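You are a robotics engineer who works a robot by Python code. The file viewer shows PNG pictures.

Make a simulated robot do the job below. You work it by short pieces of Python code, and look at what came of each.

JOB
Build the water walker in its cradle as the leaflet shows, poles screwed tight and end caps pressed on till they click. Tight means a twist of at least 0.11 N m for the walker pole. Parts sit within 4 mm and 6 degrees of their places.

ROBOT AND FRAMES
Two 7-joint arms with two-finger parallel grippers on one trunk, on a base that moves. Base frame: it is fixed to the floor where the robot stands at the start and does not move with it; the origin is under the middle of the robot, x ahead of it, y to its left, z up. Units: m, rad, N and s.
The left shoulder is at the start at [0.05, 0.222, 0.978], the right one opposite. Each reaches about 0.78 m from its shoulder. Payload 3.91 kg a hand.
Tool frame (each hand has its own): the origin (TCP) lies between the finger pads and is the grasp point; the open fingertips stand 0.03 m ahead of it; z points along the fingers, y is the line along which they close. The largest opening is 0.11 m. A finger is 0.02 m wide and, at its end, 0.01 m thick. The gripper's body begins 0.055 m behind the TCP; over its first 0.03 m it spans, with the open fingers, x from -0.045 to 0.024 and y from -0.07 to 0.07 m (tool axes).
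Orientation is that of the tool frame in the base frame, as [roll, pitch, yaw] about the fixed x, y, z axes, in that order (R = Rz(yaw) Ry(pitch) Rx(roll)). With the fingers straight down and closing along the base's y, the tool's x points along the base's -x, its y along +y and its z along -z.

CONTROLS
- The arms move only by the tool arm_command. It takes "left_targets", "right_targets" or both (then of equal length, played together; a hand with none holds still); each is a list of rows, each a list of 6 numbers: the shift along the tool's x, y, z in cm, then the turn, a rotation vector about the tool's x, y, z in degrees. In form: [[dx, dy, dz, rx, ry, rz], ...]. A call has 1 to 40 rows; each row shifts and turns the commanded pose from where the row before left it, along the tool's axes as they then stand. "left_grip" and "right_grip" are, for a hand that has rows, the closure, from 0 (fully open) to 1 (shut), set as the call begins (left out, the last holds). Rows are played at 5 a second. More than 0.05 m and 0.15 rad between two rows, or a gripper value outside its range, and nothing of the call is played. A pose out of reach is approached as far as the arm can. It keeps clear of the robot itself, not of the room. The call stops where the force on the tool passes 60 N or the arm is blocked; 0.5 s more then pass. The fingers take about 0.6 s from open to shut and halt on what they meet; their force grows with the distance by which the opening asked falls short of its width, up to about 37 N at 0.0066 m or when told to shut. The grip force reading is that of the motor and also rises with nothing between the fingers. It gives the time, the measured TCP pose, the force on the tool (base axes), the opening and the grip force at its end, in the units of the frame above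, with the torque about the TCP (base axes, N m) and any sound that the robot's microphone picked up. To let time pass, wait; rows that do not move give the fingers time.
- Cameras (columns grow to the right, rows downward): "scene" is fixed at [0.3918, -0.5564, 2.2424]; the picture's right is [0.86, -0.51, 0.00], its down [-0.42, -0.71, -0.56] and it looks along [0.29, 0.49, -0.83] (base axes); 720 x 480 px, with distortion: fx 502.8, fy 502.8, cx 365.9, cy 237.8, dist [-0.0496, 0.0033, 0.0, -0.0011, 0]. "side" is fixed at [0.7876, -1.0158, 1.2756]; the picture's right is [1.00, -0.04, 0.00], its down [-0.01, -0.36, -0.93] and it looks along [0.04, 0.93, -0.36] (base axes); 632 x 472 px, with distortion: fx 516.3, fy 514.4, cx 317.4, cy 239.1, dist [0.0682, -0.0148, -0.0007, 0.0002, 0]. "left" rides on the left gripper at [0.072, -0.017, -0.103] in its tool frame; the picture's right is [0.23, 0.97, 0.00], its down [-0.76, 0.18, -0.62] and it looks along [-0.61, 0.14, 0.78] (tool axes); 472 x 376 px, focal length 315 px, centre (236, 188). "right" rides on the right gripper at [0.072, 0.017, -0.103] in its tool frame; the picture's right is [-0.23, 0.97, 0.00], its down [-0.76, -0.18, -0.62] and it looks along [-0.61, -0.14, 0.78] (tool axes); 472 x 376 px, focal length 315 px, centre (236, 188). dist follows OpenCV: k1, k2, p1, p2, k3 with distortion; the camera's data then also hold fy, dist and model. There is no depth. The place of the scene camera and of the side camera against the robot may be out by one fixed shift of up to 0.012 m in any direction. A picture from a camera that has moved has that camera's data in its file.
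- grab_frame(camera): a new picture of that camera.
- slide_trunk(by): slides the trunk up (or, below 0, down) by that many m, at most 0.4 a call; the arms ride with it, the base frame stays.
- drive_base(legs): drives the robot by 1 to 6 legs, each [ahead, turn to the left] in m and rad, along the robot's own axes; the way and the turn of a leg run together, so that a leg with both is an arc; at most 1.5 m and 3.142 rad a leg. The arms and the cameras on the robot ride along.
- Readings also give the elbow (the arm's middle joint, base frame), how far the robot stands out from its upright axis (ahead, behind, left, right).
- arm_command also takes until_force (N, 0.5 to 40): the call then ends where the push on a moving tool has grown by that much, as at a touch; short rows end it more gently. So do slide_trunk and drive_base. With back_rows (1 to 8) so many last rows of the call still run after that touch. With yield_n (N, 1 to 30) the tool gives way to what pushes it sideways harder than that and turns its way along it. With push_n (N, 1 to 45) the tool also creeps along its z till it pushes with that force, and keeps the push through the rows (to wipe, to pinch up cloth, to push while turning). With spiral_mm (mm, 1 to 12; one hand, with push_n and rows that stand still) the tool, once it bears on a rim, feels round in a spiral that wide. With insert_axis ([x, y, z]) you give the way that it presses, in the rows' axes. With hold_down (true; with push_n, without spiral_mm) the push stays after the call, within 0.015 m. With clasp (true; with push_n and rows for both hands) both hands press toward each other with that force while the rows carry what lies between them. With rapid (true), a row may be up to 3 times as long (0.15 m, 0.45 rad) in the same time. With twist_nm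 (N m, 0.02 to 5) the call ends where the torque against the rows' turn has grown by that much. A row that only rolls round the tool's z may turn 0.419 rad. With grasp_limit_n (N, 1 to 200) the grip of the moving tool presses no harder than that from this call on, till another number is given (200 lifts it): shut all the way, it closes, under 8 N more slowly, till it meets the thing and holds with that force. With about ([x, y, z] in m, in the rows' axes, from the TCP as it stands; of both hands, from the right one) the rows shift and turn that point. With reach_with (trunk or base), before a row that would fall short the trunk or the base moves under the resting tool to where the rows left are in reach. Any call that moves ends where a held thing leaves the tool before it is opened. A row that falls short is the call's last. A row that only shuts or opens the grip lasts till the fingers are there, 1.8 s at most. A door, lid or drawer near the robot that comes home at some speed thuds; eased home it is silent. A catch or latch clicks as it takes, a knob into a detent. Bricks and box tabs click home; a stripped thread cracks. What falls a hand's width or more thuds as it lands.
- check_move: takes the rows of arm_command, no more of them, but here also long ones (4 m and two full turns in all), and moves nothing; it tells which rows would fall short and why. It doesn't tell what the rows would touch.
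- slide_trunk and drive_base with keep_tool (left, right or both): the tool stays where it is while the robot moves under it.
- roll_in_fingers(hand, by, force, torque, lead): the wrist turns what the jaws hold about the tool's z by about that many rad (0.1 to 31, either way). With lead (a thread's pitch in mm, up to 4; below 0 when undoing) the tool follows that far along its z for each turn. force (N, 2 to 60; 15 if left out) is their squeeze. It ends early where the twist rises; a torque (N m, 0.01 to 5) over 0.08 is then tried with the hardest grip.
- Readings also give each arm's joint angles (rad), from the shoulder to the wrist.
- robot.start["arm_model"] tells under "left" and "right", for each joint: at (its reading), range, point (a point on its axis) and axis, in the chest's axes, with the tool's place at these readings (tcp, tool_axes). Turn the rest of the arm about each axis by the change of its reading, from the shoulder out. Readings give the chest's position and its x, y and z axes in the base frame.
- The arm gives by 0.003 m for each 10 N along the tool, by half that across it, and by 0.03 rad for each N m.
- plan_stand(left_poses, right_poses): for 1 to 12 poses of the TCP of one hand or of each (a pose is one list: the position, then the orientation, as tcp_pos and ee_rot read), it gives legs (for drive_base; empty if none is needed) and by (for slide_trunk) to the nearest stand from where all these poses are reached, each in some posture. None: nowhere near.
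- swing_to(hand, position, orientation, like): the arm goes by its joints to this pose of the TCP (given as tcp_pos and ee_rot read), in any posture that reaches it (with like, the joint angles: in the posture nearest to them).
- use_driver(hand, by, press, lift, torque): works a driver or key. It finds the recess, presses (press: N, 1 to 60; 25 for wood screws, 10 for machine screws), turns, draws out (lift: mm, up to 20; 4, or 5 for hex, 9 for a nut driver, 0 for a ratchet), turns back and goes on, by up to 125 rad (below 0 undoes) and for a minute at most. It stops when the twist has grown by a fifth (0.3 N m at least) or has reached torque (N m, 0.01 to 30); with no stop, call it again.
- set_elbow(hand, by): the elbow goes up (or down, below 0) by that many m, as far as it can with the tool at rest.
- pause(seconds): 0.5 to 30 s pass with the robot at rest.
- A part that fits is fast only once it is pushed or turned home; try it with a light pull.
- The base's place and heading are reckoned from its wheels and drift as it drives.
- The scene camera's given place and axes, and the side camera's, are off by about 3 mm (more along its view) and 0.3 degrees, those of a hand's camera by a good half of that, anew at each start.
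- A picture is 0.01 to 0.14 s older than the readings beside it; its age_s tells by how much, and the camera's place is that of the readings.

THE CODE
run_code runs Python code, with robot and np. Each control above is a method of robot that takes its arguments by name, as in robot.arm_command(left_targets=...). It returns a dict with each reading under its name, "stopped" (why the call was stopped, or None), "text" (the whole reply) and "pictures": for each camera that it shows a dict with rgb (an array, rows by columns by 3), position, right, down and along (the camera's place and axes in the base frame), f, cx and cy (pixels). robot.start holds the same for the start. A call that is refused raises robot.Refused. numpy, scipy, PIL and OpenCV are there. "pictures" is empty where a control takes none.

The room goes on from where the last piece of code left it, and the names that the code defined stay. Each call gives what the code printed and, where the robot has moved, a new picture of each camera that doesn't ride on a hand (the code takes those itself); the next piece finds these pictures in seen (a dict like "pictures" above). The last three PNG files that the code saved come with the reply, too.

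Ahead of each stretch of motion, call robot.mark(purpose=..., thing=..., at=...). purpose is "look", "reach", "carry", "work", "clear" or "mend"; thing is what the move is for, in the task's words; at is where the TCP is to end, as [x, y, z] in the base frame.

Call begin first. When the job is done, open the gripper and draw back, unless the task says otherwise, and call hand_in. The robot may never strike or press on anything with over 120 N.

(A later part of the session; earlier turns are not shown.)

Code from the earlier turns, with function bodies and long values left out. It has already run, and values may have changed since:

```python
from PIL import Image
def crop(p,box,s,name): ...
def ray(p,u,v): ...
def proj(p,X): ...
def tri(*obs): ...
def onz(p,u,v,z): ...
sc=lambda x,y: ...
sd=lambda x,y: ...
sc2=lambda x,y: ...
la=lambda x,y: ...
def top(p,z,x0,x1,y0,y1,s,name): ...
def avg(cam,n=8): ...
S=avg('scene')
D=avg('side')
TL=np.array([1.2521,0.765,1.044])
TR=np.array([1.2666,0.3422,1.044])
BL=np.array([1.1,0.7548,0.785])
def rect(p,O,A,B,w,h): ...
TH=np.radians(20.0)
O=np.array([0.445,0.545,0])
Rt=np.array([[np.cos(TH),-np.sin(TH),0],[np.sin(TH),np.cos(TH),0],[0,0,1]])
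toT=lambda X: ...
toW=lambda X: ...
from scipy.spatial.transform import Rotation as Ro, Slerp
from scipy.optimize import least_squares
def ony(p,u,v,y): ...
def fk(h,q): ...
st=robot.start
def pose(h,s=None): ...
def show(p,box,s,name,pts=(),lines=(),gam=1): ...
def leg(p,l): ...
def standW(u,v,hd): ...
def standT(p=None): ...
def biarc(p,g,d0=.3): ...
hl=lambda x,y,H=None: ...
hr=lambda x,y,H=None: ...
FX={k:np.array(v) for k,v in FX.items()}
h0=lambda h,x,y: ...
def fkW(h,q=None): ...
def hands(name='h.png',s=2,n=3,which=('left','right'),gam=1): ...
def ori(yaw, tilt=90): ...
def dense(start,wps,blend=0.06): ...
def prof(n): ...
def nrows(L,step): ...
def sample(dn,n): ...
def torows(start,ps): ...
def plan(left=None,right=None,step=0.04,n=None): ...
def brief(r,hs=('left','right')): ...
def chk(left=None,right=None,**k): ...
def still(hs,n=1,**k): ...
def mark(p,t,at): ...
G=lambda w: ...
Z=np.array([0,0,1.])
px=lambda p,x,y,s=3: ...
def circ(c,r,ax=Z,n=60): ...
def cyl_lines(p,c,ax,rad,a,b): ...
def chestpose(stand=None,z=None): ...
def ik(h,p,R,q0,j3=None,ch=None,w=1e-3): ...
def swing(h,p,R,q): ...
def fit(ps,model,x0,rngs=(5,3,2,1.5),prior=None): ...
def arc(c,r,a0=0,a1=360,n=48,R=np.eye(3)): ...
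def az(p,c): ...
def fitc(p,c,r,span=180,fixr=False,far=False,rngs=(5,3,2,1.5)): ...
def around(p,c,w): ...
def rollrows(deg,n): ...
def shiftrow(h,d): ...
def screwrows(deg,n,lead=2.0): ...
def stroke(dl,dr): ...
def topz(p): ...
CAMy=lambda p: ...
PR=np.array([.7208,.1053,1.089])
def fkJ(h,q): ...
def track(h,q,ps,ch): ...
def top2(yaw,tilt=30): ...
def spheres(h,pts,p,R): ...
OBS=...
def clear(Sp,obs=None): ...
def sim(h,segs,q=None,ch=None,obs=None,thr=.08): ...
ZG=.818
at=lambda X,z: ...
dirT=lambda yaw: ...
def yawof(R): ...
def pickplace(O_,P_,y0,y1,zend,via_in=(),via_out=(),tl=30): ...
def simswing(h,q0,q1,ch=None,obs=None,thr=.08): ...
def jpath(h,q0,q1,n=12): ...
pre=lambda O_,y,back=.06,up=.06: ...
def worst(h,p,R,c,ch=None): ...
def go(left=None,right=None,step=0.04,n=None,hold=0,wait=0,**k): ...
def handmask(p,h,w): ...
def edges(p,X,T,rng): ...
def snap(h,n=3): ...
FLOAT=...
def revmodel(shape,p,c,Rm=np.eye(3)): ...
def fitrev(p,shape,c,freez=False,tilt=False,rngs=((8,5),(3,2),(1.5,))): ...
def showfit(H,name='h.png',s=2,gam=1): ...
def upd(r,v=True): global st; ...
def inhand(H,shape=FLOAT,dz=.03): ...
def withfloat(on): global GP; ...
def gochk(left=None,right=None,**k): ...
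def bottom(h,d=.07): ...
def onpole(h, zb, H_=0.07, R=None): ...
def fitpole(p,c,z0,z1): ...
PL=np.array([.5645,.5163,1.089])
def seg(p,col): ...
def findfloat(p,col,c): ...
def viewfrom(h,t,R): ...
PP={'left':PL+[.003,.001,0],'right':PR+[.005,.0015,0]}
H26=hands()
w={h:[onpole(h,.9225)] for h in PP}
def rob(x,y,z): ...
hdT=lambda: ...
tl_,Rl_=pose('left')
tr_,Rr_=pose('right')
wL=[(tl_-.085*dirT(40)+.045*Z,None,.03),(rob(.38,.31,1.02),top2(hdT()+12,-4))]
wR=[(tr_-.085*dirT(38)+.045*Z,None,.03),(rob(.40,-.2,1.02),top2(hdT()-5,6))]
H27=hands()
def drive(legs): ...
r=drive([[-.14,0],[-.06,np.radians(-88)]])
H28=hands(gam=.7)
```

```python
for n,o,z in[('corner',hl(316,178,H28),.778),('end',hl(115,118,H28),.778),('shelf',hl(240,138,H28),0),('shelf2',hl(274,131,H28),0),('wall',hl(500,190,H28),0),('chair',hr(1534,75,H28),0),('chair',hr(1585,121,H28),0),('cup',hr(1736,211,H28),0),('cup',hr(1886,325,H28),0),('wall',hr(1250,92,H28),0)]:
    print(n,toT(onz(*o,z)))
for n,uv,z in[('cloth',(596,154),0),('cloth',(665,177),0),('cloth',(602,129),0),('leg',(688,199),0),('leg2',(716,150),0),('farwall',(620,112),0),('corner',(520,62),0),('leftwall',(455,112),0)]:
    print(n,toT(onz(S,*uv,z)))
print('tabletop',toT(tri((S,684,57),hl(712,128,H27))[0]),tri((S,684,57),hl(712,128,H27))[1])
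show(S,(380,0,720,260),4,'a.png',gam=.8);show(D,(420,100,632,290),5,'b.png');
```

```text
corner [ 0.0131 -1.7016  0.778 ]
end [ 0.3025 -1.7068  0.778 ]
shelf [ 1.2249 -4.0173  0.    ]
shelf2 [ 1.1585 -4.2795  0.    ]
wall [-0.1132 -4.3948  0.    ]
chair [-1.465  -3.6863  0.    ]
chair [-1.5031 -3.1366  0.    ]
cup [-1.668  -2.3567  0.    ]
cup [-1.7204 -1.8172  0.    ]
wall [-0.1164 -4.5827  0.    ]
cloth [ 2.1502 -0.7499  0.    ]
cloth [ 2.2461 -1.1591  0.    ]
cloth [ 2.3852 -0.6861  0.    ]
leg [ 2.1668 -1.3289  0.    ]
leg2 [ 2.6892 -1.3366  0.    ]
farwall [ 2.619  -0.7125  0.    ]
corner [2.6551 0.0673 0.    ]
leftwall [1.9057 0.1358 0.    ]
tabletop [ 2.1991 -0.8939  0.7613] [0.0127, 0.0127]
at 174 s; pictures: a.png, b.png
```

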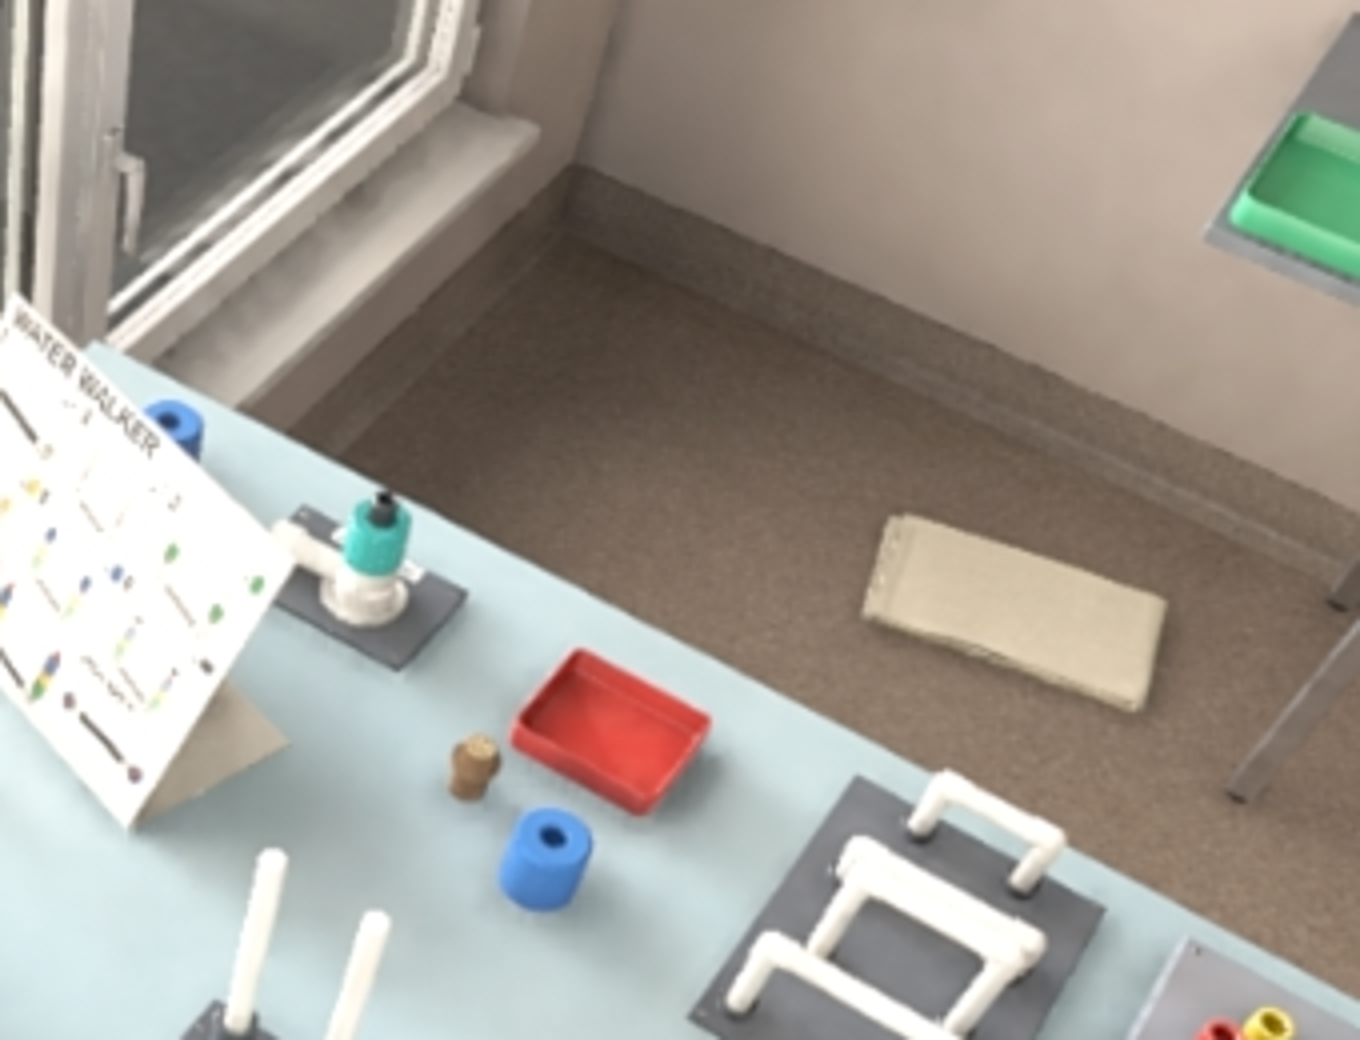

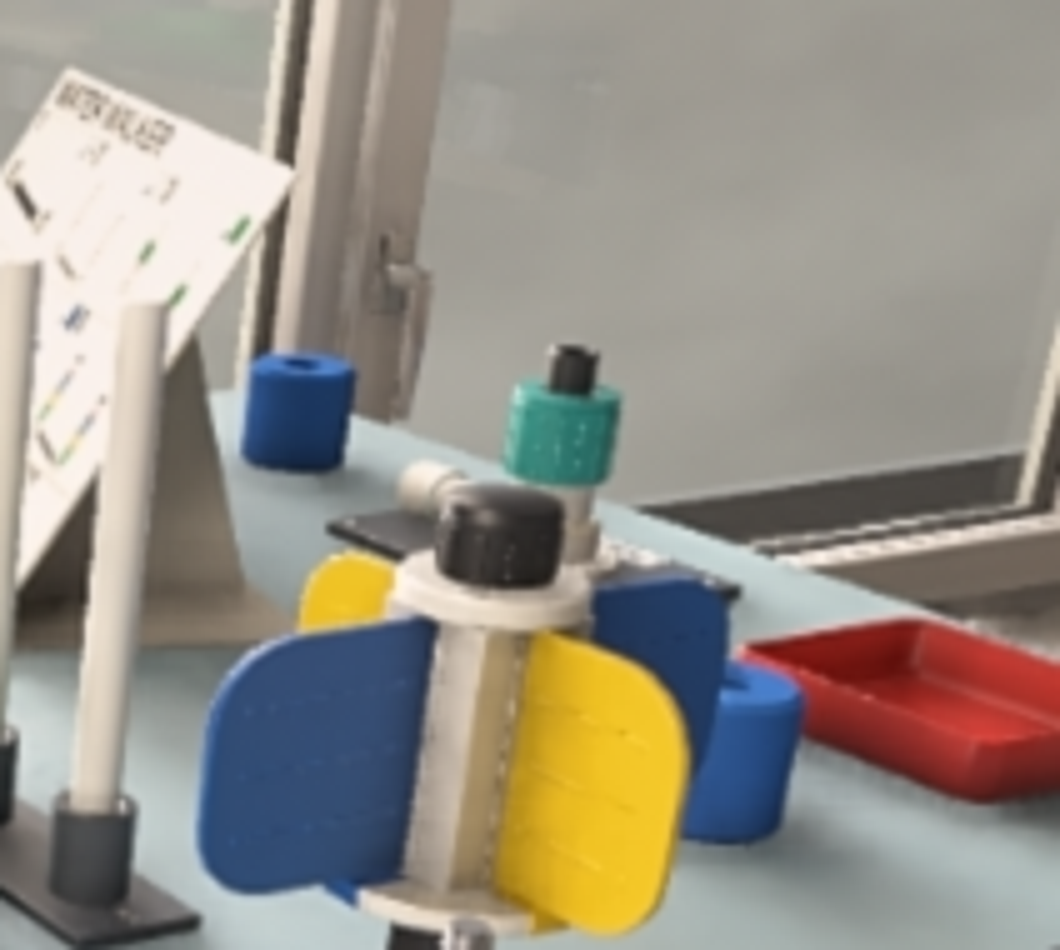

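```python
r=drive([[1.13,np.radians(1.7)],[.62*np.pi/2,np.pi/2]]);H29=hands(gam=.8)
```

```text
t 184.8 stopped: None chest z 1.2288
  >> cut short: leg 2
stand [ 0.0652 -2.318   2.9756]
at 185 s; pictures: scene, side, h.png
```

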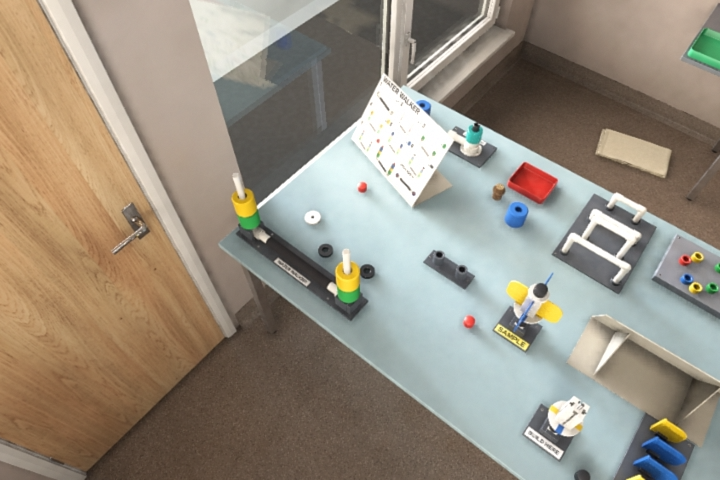

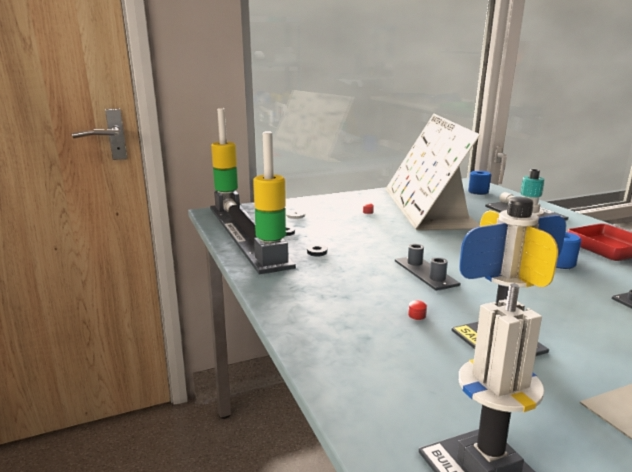

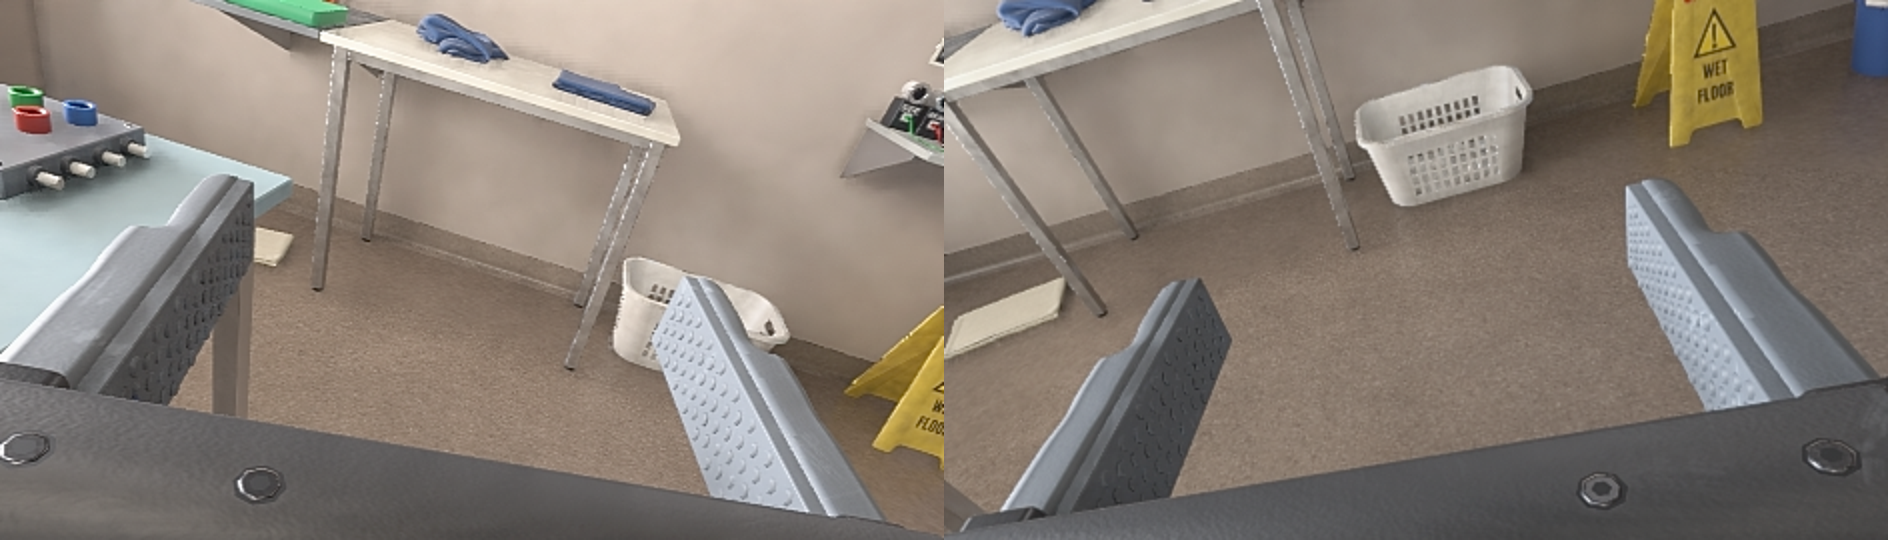

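```python
print(r['text'].split('\n')[-1])
for n,o,z in[('corner',hl(292,178,H29),.778),('legA',hl(317,291,H29),0),('legB',hl(569,369,H29),0),('legA',hr(1103,316,H29),0),('legB',hr(1357,249,H29),0),('basket',hr(1400,206,H29),0),('sign',hr(1672,146,H29),0)]:
    print(n,toT(onz(*o,z)))
def onu(p,u,v,U):
    o,r=ray(p,u,v);o=toT(o);r=r@Rt;return o+r*(U-o[0])/r[0]
print('top',onu(*hl(322,33,H29),2.12),onu(*hl(680,137,H29),2.12))
print('sprinkler',toT(tri((S,380+385/4-.5,500/4-.5),(D,420+575/5-.5,100+348/5-.5))[0]))
print('nozzle',toT(tri((S,380+481/4-.5,746/4-.5),hr(1209,101,H27))[0]))
for uv in((581,652),(709,720),(645,800),(513,729)):print('tray',toT(onz(S,380+uv[0]/4-.5,uv[1]/4-.5,.81)))
for uv in((918,825),(1022,882),(740,810)):print('pipebase',toT(onz(S,380+uv[0]/4-.5,uv[1]/4-.5,.785)))
print('pipetop',onu(S,380+945/4,778/4,1.03))
for n in('b1','b2'):print(n,toT(FX[n]))
for X in(TL,TR,BL,[1.3065,.3427,.783],[1.29,.765,.783]):print('leaf',toT(X))
print('winhandle',toT(tri((S,380+130/4-.5,160/4-.5),(D,420+415/5-.5,100+272/5-.5))[0]))
```

```text
cut short: leg 2
corner [ 1.0939 -1.6277  0.778 ]
legA [ 2.1344 -1.2483  0.    ]
legB [ 2.1801 -2.1477  0.    ]
legA [ 2.1403 -1.2519  0.    ]
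legB [ 2.1803 -2.1608  0.    ]
basket [ 2.3901 -2.3171  0.    ]
sign [ 2.3475 -3.2422  0.    ]
top [ 2.12   -1.1887  0.7885] [ 2.12   -2.19    0.8015]
sprinkler [ 0.9447 -0.4358  0.9176]
nozzle [ 0.8031 -0.6424  0.8405]
tray [ 0.9958 -0.6487  0.81  ]
tray [ 0.9968 -0.786   0.81  ]
tray [ 0.8703 -0.7849  0.81  ]
tray [ 0.8674 -0.6471  0.81  ]
pipebase [ 1.0307 -0.9945  0.785 ]
pipebase [ 1.0302 -1.0975  0.785 ]
pipebase [ 0.9394 -0.8559  0.785 ]
pipetop [ 1.03   -0.9948  0.8519]
b1 [ 0.9769 -0.166   0.848 ]
b2 [ 0.7458 -0.7466  0.848 ]
leaf [ 0.8337 -0.0693  1.044 ]
leaf [ 0.7027 -0.4716  1.044 ]
leaf [ 0.6873 -0.0269  0.785 ]
leaf [ 0.7404 -0.4848  0.783 ]
leaf [ 0.8693 -0.0823  0.783 ]
winhandle [1.3527 0.1545 0.8178]
at 185 s; pictures: none, as the robot has not moved
```

```python
for o in(hr(950,338,H29),hr(1200,222,H29),hr(1320,184,H29),hr(1580,120,H29),hr(1820,52,H29)):print(toT(onz(*o,0)))
for o in(hl(292,178,H29),hl(150,130,H29)):print(toT(onz(*o,.778)))
show(H29['right'],(0,0,472,190),3,'a.png',lines=[toW(np.c_[np.full(20,u),np.linspace(-3.8,-.5,20),np.zeros(20)]) for u in(2.7,)],gam=.8);
OBF={'spr':(toW([.945,-.44,.92]),.035),'noz':(toW([.803,-.647,.842]),.022),'pipe1':(toW([.94,-.86,.855]),.012),'pipe2':(toW([1.03,-1.0,.855]),.012),'pipe3':(toW([.78,-.97,.855]),.012),'pipe4':(toW([.93,-.97,.86]),.015)}
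for k,s in enumerate(np.linspace(0,1,5)):OBF['leaf%d'%k]=(toW([.85-.13*s,-.075-.4*s,1.045]),.02)
for uv in((569,248),(620,280),(610,207),(636,221)):print('pipebase',toT(onz(S,*uv,.785)))
ch=chestpose((1.40,-.62,150))
B1=toW([.975,-.172,.848]);B2=toW([.744,-.752,.848])
for h,B,y in(('right',B1,165),('left',B2,155)):
    sim(h,[('p',[(pre(B,y,.06,.075),top2(y,40))]),('g',[(at(B,ZG),)])],None,ch,OBF)
```

```text
[ 2.2344 -0.6071  0.    ]
[ 2.6451 -1.5097  0.    ]
[ 2.7101 -2.0052  0.    ]
[ 2.6956 -3.0251  0.    ]
[ 2.7528 -3.9102  0.    ]
[ 1.0939 -1.6277  0.778 ]
[ 1.0999 -1.4152  0.778 ]
pipebase [ 0.7616 -0.9622  0.785 ]
pipebase [ 0.7542 -1.1567  0.785 ]
pipebase [ 1.0276 -0.9999  0.785 ]
pipebase [ 1.0282 -1.1023  0.785 ]
r p n 10 err 0.000 dq 0.07 q [ 0.45  0.71 -0.79  1.76  0.34 -0.83 -2.52] elb [ 1.46 -0.19  1.02] {}
r g n 4 err 0.000 dq 0.10 q [ 0.56  0.48 -0.86  1.27  0.33 -0.58 -2.62] elb [ 1.4  -0.22  1.01] {}
l p n 11 err 0.000 dq 0.09 q [-0.12  1.35 -0.45  1.85  0.21 -0.48 -1.91] elb [ 1.09 -1.03  1.15] {'noz.hand': 0.049, 'pipe1.hand': 0.079}
l g n 4 err 0.000 dq 0.09 q [ 0.24  1.03 -0.7   1.42  0.34 -0.37 -2.25] elb [ 1.08 -0.98  1.07] {'noz.hand': 0.026, 'pipe1.arm': 0.056, 'pipe1.hand': 0.058}
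at 185 s; pictures: a.png
```

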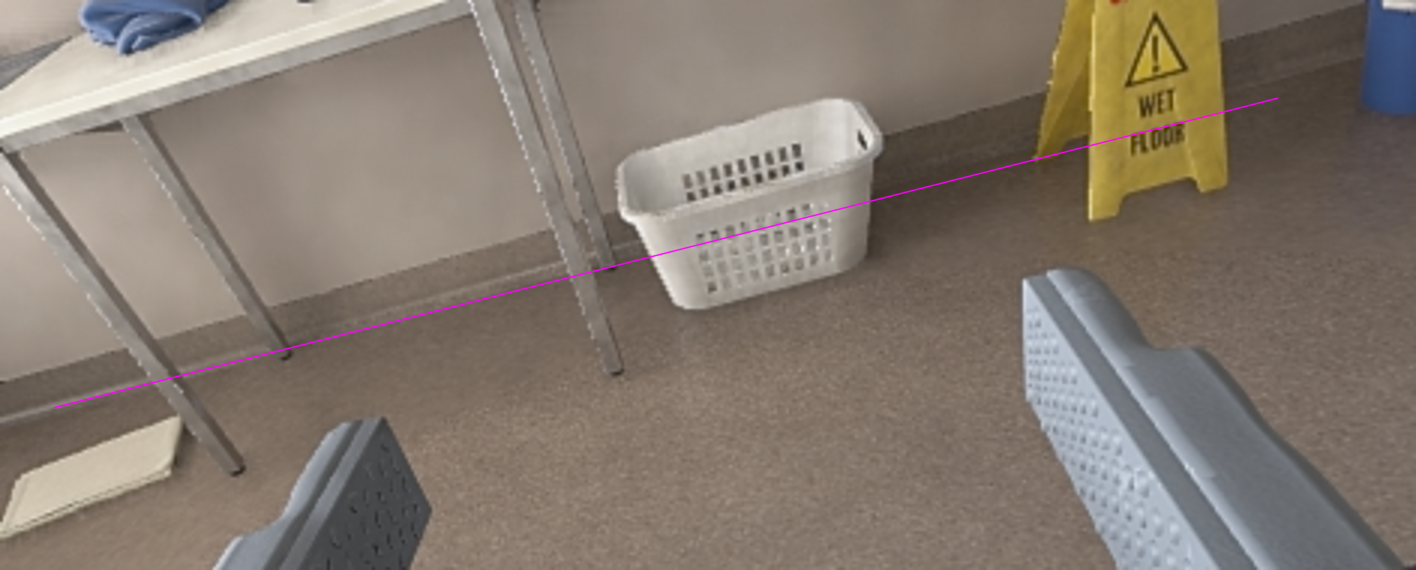

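```python
O0,TH0,Rt0=O.copy(),TH,Rt.copy()
toT0=lambda X:(np.asarray(X)-O0)@Rt0
toW0=lambda X:np.asarray(X)@Rt0.T+O0
TPL,TPR=toT(PL),toT(PR);print(TPL,TPR)
def reloc(u,v,hd):
    global O,TH,Rt
    x,y,h=st['robot x, y, heading'];TH=h-np.radians(hd);Rt=Ro.from_euler('z',TH).as_matrix();O=np.array([x,y,0])-Rt@[u,v,0]
def relocpts(W,T):
    global O,TH,Rt
    W=np.array(W)[:,:2];T=np.array(T)[:,:2];a=W-W.mean(0);b=T-T.mean(0)
    TH=np.arctan2((b[:,0]*a[:,1]-b[:,1]*a[:,0]).sum(),(a*b).sum());Rt=Ro.from_euler('z',TH).as_matrix();O=np.r_[W.mean(0)-Rt[:2,:2]@T.mean(0),0]
    print('res',(W-O[:2]-T@Rt[:2,:2].T).round(4).tolist(),'stand',standT())
reloc(.026,-2.348,.4)
r=drive([[.96,np.radians(-.4)],[.61*np.pi/2,np.pi/2],[.25,0]]);H30=hands()
```

```text
[ 0.1025 -0.0678  1.089 ] [ 0.1088 -0.5075  1.089 ]
t 196.2 stopped: None chest z 1.2269
  >> cut short: leg 2
stand [ 1.5875 -1.488  92.016 ]
at 196 s; pictures: scene, side, h.png
```

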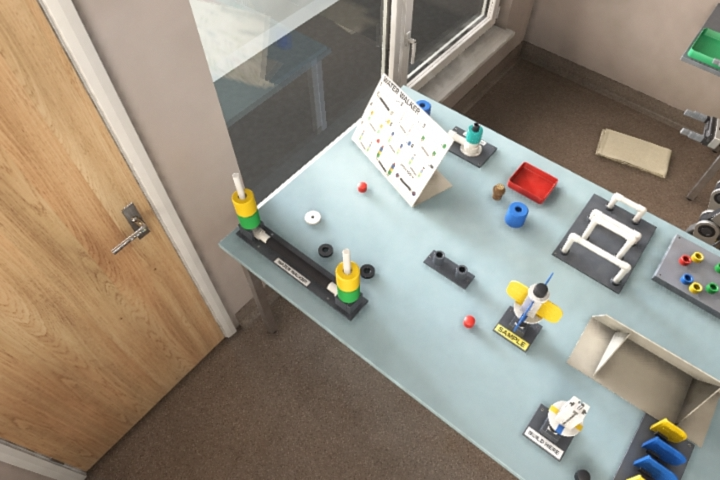

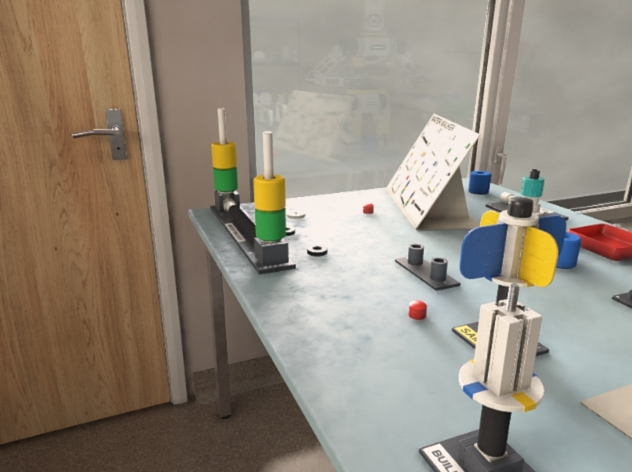

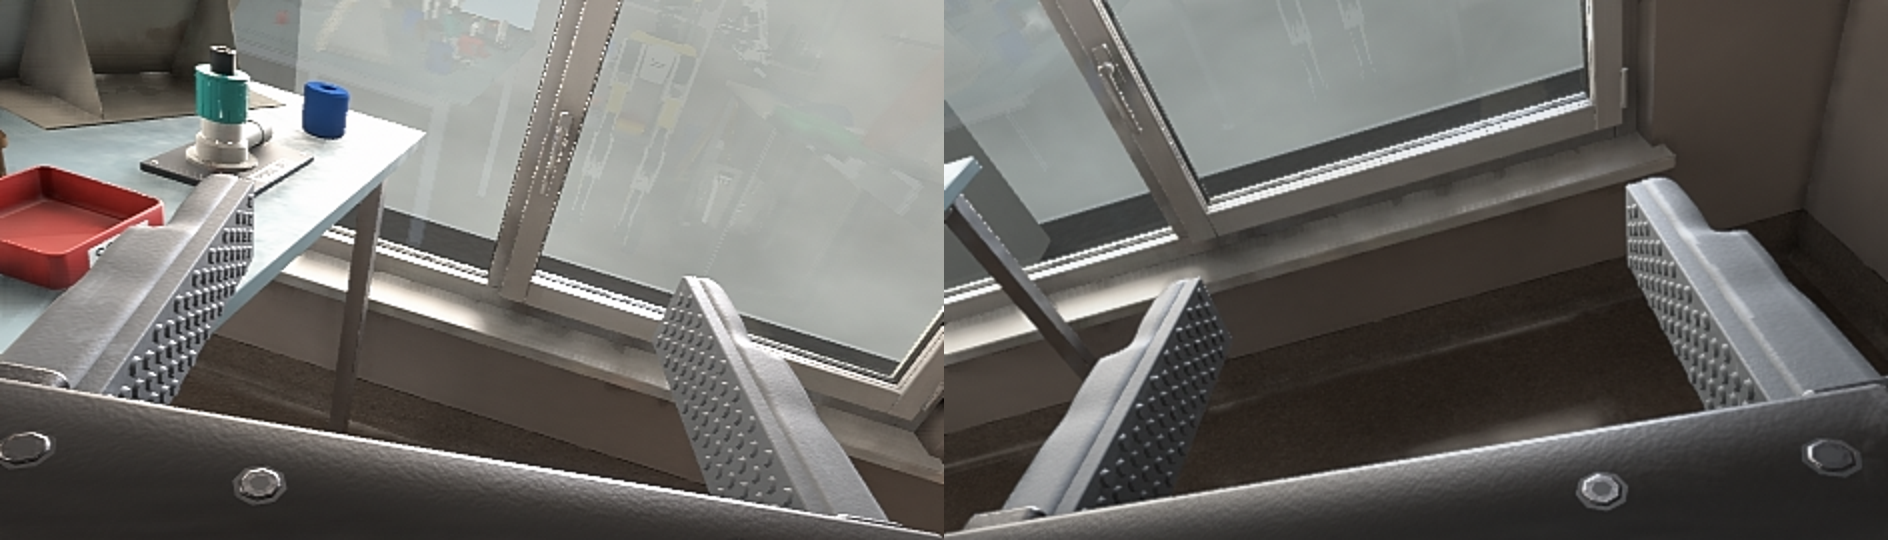

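```python
Wp=[onz(*hl(426,132,H30),.778),onz(*hl(161,200,H30),.81),onz(*hl(45,167,H30),.81),onz(*hl(325,130,H30),.779),onz(*hr(974,158,H30),.778)]
print(toT(np.array(Wp)))
relocpts(Wp,[[1.085,-.002],[.995,-.654],[.866,-.653],[.975,-.172],[1.085,-.002]])
def straightarc(g):
    p=np.array(st['robot x, y, heading']);g=standW(*g);t=(g[2]-p[2]+np.pi)%(2*np.pi)-np.pi
    a=least_squares(lambda a:(leg(leg(p,(a[0],0)),(a[1],t))-g)[:2],[.5,.3]).x;return [[a[0],0],[a[1],t]]
lg=straightarc((1.40,-.62,150));print(lg)
```

```text
[[ 0.975  -0.0254  0.778 ]
 [ 0.8861 -0.6854  0.81  ]
 [ 0.7677 -0.6948  0.81  ]
 [ 0.8505 -0.204   0.779 ]
 [ 0.9882 -0.0488  0.778 ]]
res [[-0.0045, 0.0102], [-0.0048, 0.002], [0.0087, -0.0027], [-0.016, -0.0031], [0.0167, -0.0064]] stand [ 1.6872 -1.4577 91.6192]
[[np.float64(0.3739489047312877), 0], [np.float64(0.5642026846019443), np.float64(1.018937542941039)]]
at 196 s; pictures: none, as the robot has not moved
```

```python
r=drive(lg);H31=hands()
```

```text
t 201.5 stopped: None chest z 1.2283
  >> cut short: leg 2
stand [  1.3914  -0.6388 151.436 ]
at 202 s; pictures: scene, side, h.png
```

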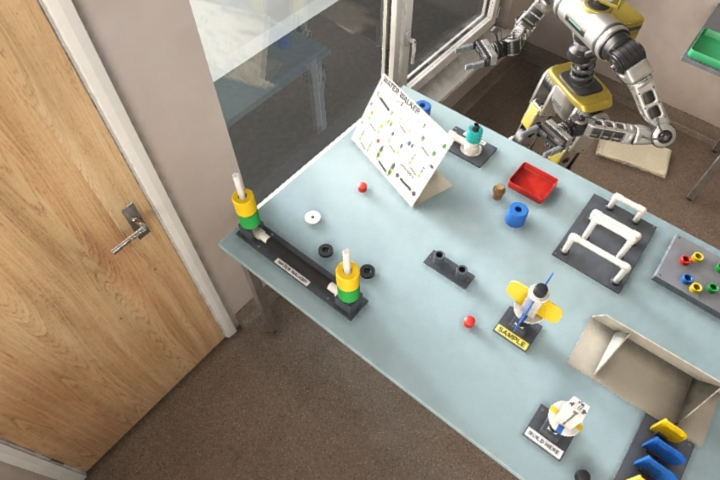

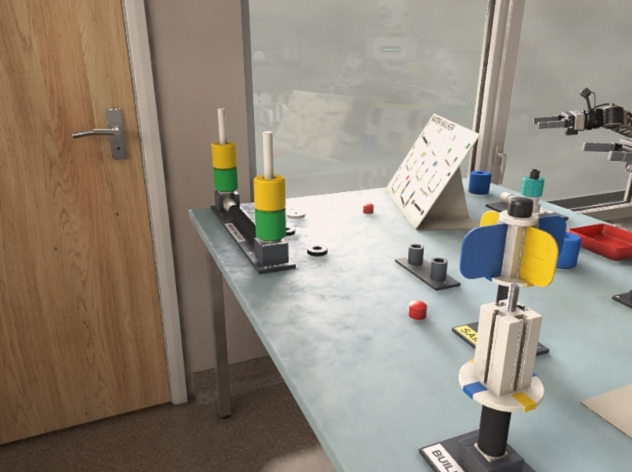

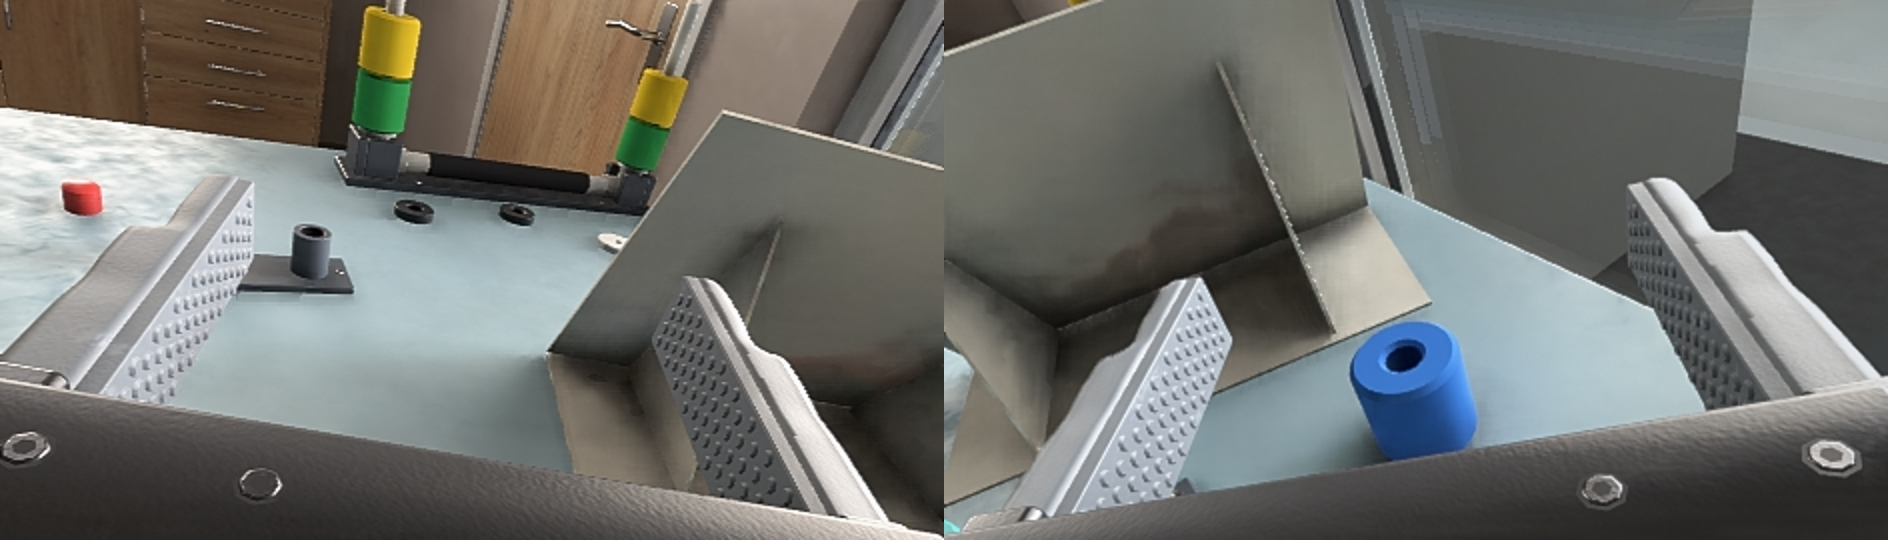

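```python
o=hr(1403,355,H31);B1,e=fitrev(o[0],FLOAT,onz(*o,.848));print(toT(B1),e)
Wp=[B1,onz(*hl(312,231,H31),.828),onz(*hl(414,207,H31),.789),onz(*hl(82,196,H31),.79),onz(*hl(548,353,H31),.78)];print(toT(np.array(Wp)))
TK={n:toT0(FX[n]+[-.003,-.006,0]) for n in FX}
relocpts(Wp,[TK['b1'],[.4225,-.638,0],TK['k2'],TK['cap2'],toT0([1.1136,.3287,0])])
B2=toW(TK['b2'])
OBF={'spr':(toW([.945,-.44,.92]),.035),'noz':(toW([.803,-.647,.842]),.022),'pipe1':(toW([.76,-.965,.855]),.012),'pipe2':(toW([1.03,-1.0,.855]),.012),'pipe4':(toW([.93,-.97,.86]),.015)}
for k,s in enumerate(np.linspace(0,1,5)):OBF['leaf%d'%k]=(toW([.85-.13*s,-.075-.4*s,1.045]),.02)
TB=35
wR=[(pre(B1,160,.065,.08),top2(160,TB))];wL=[(pre(B2,155,.065,.08),top2(155,TB))]
for h,B,w in(('right',B1,wR),('left',B2,wL)):sim(h,[('p',w),('g',[(at(B,ZG+.003),)])],obs=OBF)
chk(wL,wR)
```

```text
[ 0.9544 -0.2005  0.848 ] 0.2305006884701501
[[ 0.9544 -0.2005  0.848 ]
 [ 0.4229 -0.6862  0.828 ]
 [ 0.2311 -0.5308  0.789 ]
 [ 0.3045 -0.8969  0.79  ]
 [ 0.551  -0.4688  0.78  ]]
res [[-0.0004, -0.0026], [0.0001, -0.0013], [-0.0012, -0.0012], [0.0006, -0.0013], [0.001, 0.0064]] stand [  1.3917  -0.6265 149.385 ]
r p n 10 err 0.000 dq 0.06 q [ 0.36  0.66 -0.74  1.81  0.13 -0.83 -2.39] elb [ 1.46 -0.21  1.01] {}
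r g n 4 err 0.000 dq 0.10 q [ 0.49  0.44 -0.8   1.3   0.09 -0.55 -2.44] elb [ 1.4  -0.24  0.99] {}
l p n 10 err 0.000 dq 0.07 q [-0.38  1.34 -0.25  1.91 -0.1  -0.48 -1.65] elb [ 1.09 -1.04  1.15] {'noz.hand': 0.054}
l g n 4 err 0.000 dq 0.10 q [ 0.11  1.02 -0.61  1.47  0.02 -0.33 -1.98] elb [ 1.07 -0.98  1.07] {'noz.hand': 0.027}
10 every row is in reach
at 202 s; pictures: scene, side
```

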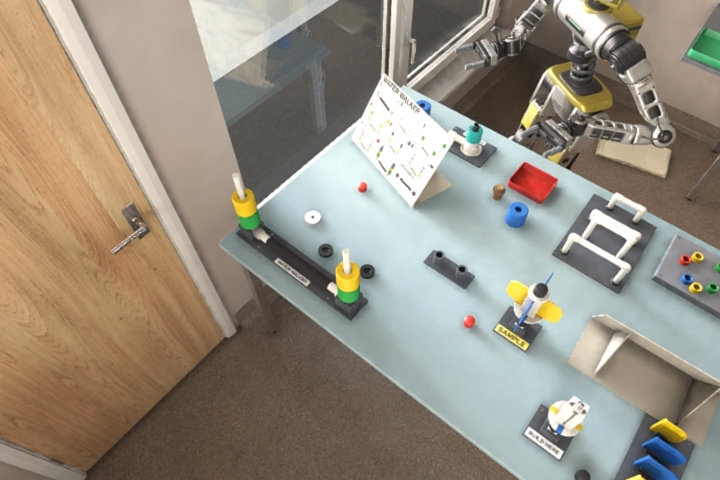

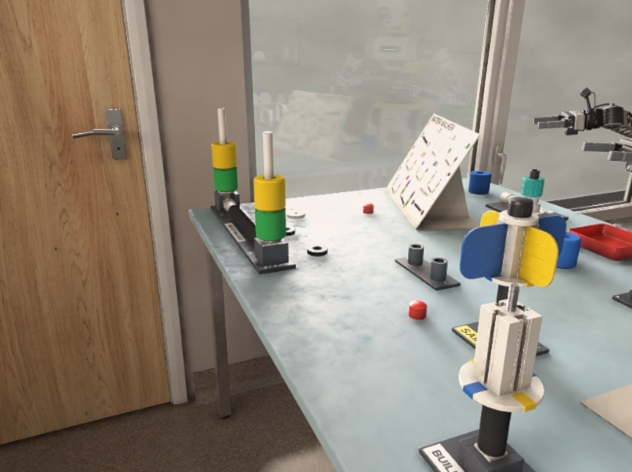

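```python
mark('reach','blue floats',at(B1,ZG))
r=gochk(wL,wR);H32=hands()
BB={'left':B2,'right':B1}
for h in BB:
    c=findfloat(H32[h],'b',BB[h]);print(h,toT(c),c-BB[h]);BB[h]=c
showfit(H32)
```

```text
t 204.1 stopped: None chest z 1.228
  >> left joints allow a turn about the tool's z of: [1.571, -4.538]
  >> right joints allow a turn about the tool's z of: [2.094, -2.094]
  left [1.3477 0.0332 0.8985] T [ 0.8006 -0.7788  0.8985] z [-0.8171  0.0009 -0.5765] F [-0.1, 0.0, -0.3]  M [-0.06, 0.0, -0.01] w 0.1 0.0 
    q [-0.377, 1.349, -0.257, 1.918, -0.087, -0.483, -1.648] elbT [ 1.0933 -1.0425  1.155 ]
  right [1.3087 0.6605 0.8968] T [ 1.0306 -0.1939  0.8968] z [-0.8146 -0.0721 -0.5755] F [0.1, 0.3, 0.5]  M [0.0, 0.0, 0.0] w 0.1 0.0 
    q [0.375, 0.668, -0.75, 1.806, 0.134, -0.831, -2.372] elbT [ 1.4631 -0.2067  1.0065]
left [ 0.7502 -0.7522  0.8473] [ 0.0088  0.003  -0.0007]
right [ 0.9716 -0.1741  0.8475] [ 0.0014 -0.0007 -0.0005]
at 204 s; pictures: scene, side, h.png
```

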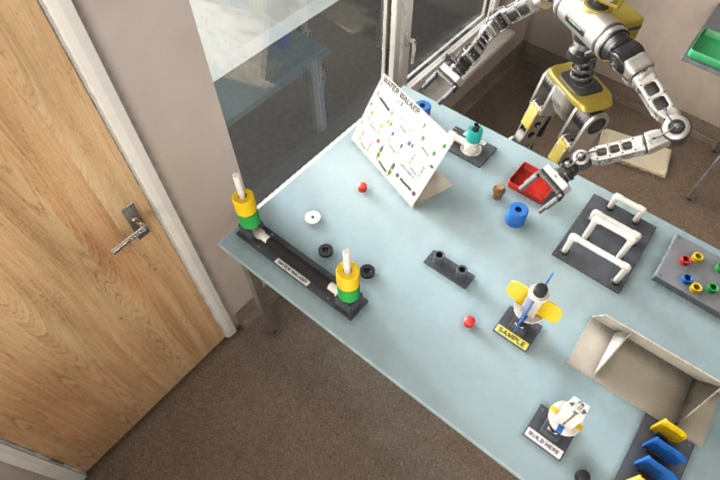

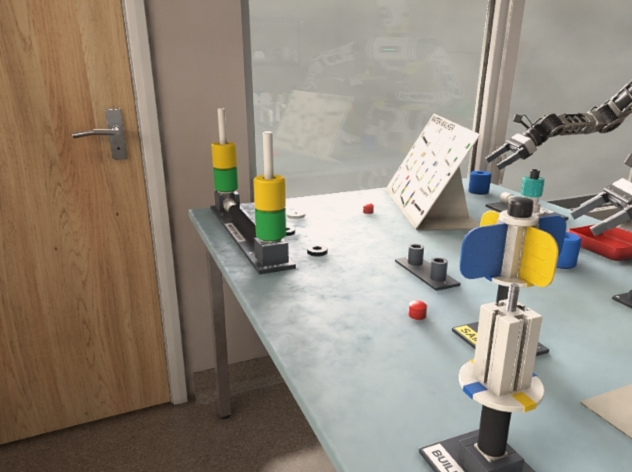

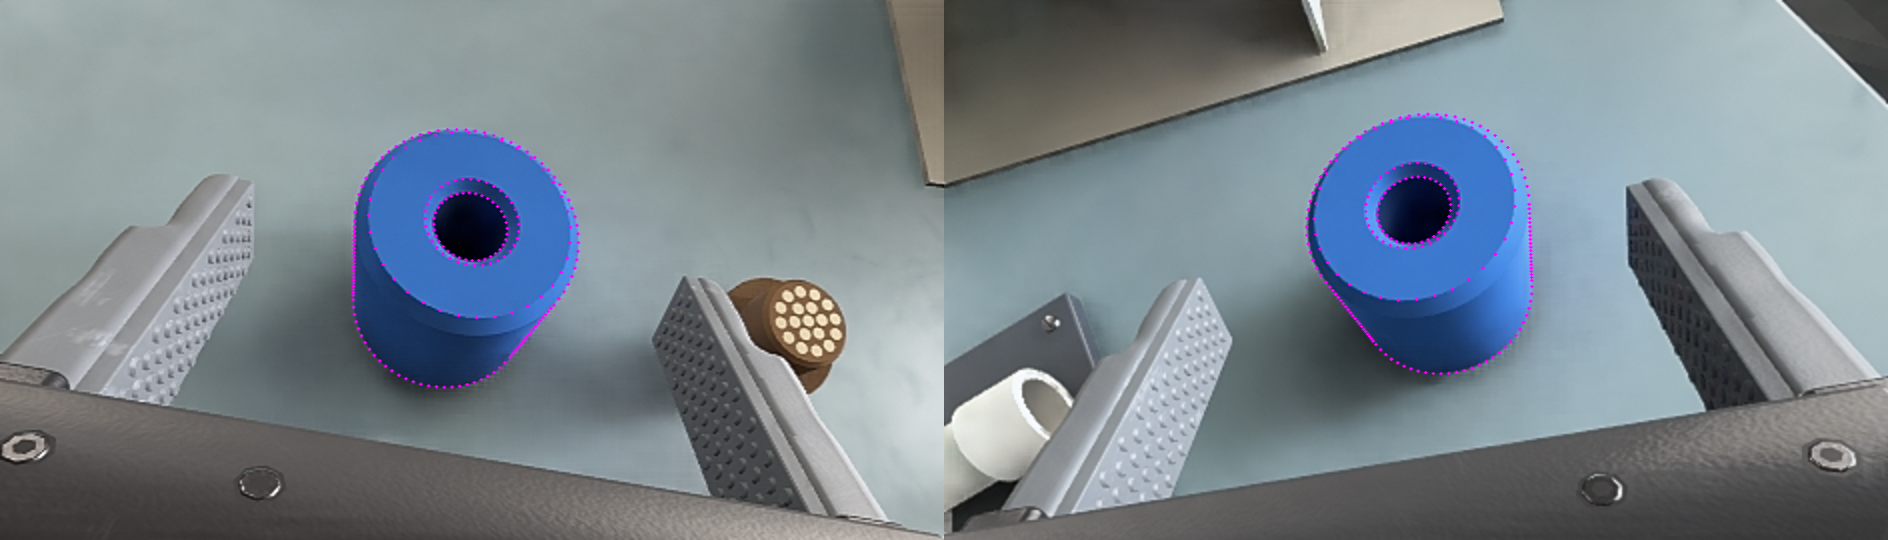

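```python
for h,o,z,y in(('left',hl(808,321,H32),.842,155),('right',hr(1060,403,H32),.815,160)):
    d=onz(*o,z)-BB[h];print(d@dirT(y),d@dirT(y+90));assert abs(d@dirT(y+90))>.1
r=gochk([(at(BB['left'],.821),top2(155,TB))],[(at(BB['right'],.821),top2(160,TB))],step=.03)
H33=hands();cs={}
for h in BB:
    c,e=fitrev(H33[h],FLOAT,BB[h],True,rngs=((12,8),(5,3),(2,)));cs[h]=c;print(h,c-BB[h],c-pose(h)[0],e);assert np.linalg.norm((c-pose(h)[0])[:2])<.005
r=go([(at(cs['left'],.821),top2(155,TB))],[(at(cs['right'],.821),top2(160,TB))],n=1,hold=5,left_grip=1.,right_grip=1.)
H33=hands();inhand(H33,dz=.027)
```

```text
-0.006630697061217562 -0.11701221546880351
-0.029177060753279513 0.14485777061547742
t 206.4 stopped: None chest z 1.2279
  >> left joints allow a turn about the tool's z of: [2.443, -6.283]
  >> right joints allow a turn about the tool's z of: [2.094, -2.269]
  left [1.289  0.0378 0.8192] T [ 0.7494 -0.7498  0.8192] z [-0.8175  0.0002 -0.5759] F [0.5, -0.1, 0.1]  M [0.0, -0.01, 0.02] w 0.1 0.2 
    q [0.087, 1.018, -0.593, 1.501, -0.019, -0.353, -1.944] elbT [ 1.0797 -0.9849  1.0643]
  right [1.2479 0.6526 0.8223] T [ 0.9721 -0.1753  0.8223] z [-0.8182 -0.0704 -0.5706] F [-0.2, -0.5, -0.3]  M [-0.01, 0.03, -0.02] w 0.1 0.0 
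    q [0.482, 0.449, -0.803, 1.314, 0.068, -0.56, -2.419] elbT [ 1.3996 -0.2373  0.9907]
left [-0.0008 -0.0002  0.0006] [ 0.001  -0.0021  0.0288] 0.23836164749104433
right [ 0.0007 -0.0016  0.0007] [-0.0003 -0.0007  0.0259] 0.25486887687816456
t 208.1 stopped: None chest z 1.2279
  >> left joints allow a turn about the tool's z of: [2.443, -6.283]
  >> right joints allow a turn about the tool's z of: [2.094, -2.269]
  left [1.2904 0.034  0.8217] T [ 0.749  -0.7538  0.8217] z [-0.8211  0.0009 -0.5708] F [-0.5, 0.4, 0.3] [0.09, 0.19, -0.23] M [-0.01, 0.02, 0.02] w 0.068 12.9 
    q [0.072, 1.026, -0.578, 1.506, -0.03, -0.342, -1.932] elbT [ 1.0818 -0.9903  1.0667]
  right [1.2484 0.6505 0.8215] T [ 0.9718 -0.1775  0.8215] z [-0.8145 -0.078  -0.5749] F [0.9, -0.4, 0.2] [0.09, 0.15, -0.03] M [0.0, -0.01, -0.03] w 0.0683 17.9 
    q [0.487, 0.454, -0.813, 1.314, 0.087, -0.557, -2.424] elbT [ 1.4023 -0.2344  0.995 ]
left top-tcp [-0.0002 -0.      0.0269] axis [-0.0058 -0.013   0.9999] 0.05
right top-tcp [-0.0005 -0.0003  0.0278] axis [-0.0131  0.0186  0.9997] 0.04
at 208 s; pictures: scene, side, h.png
```

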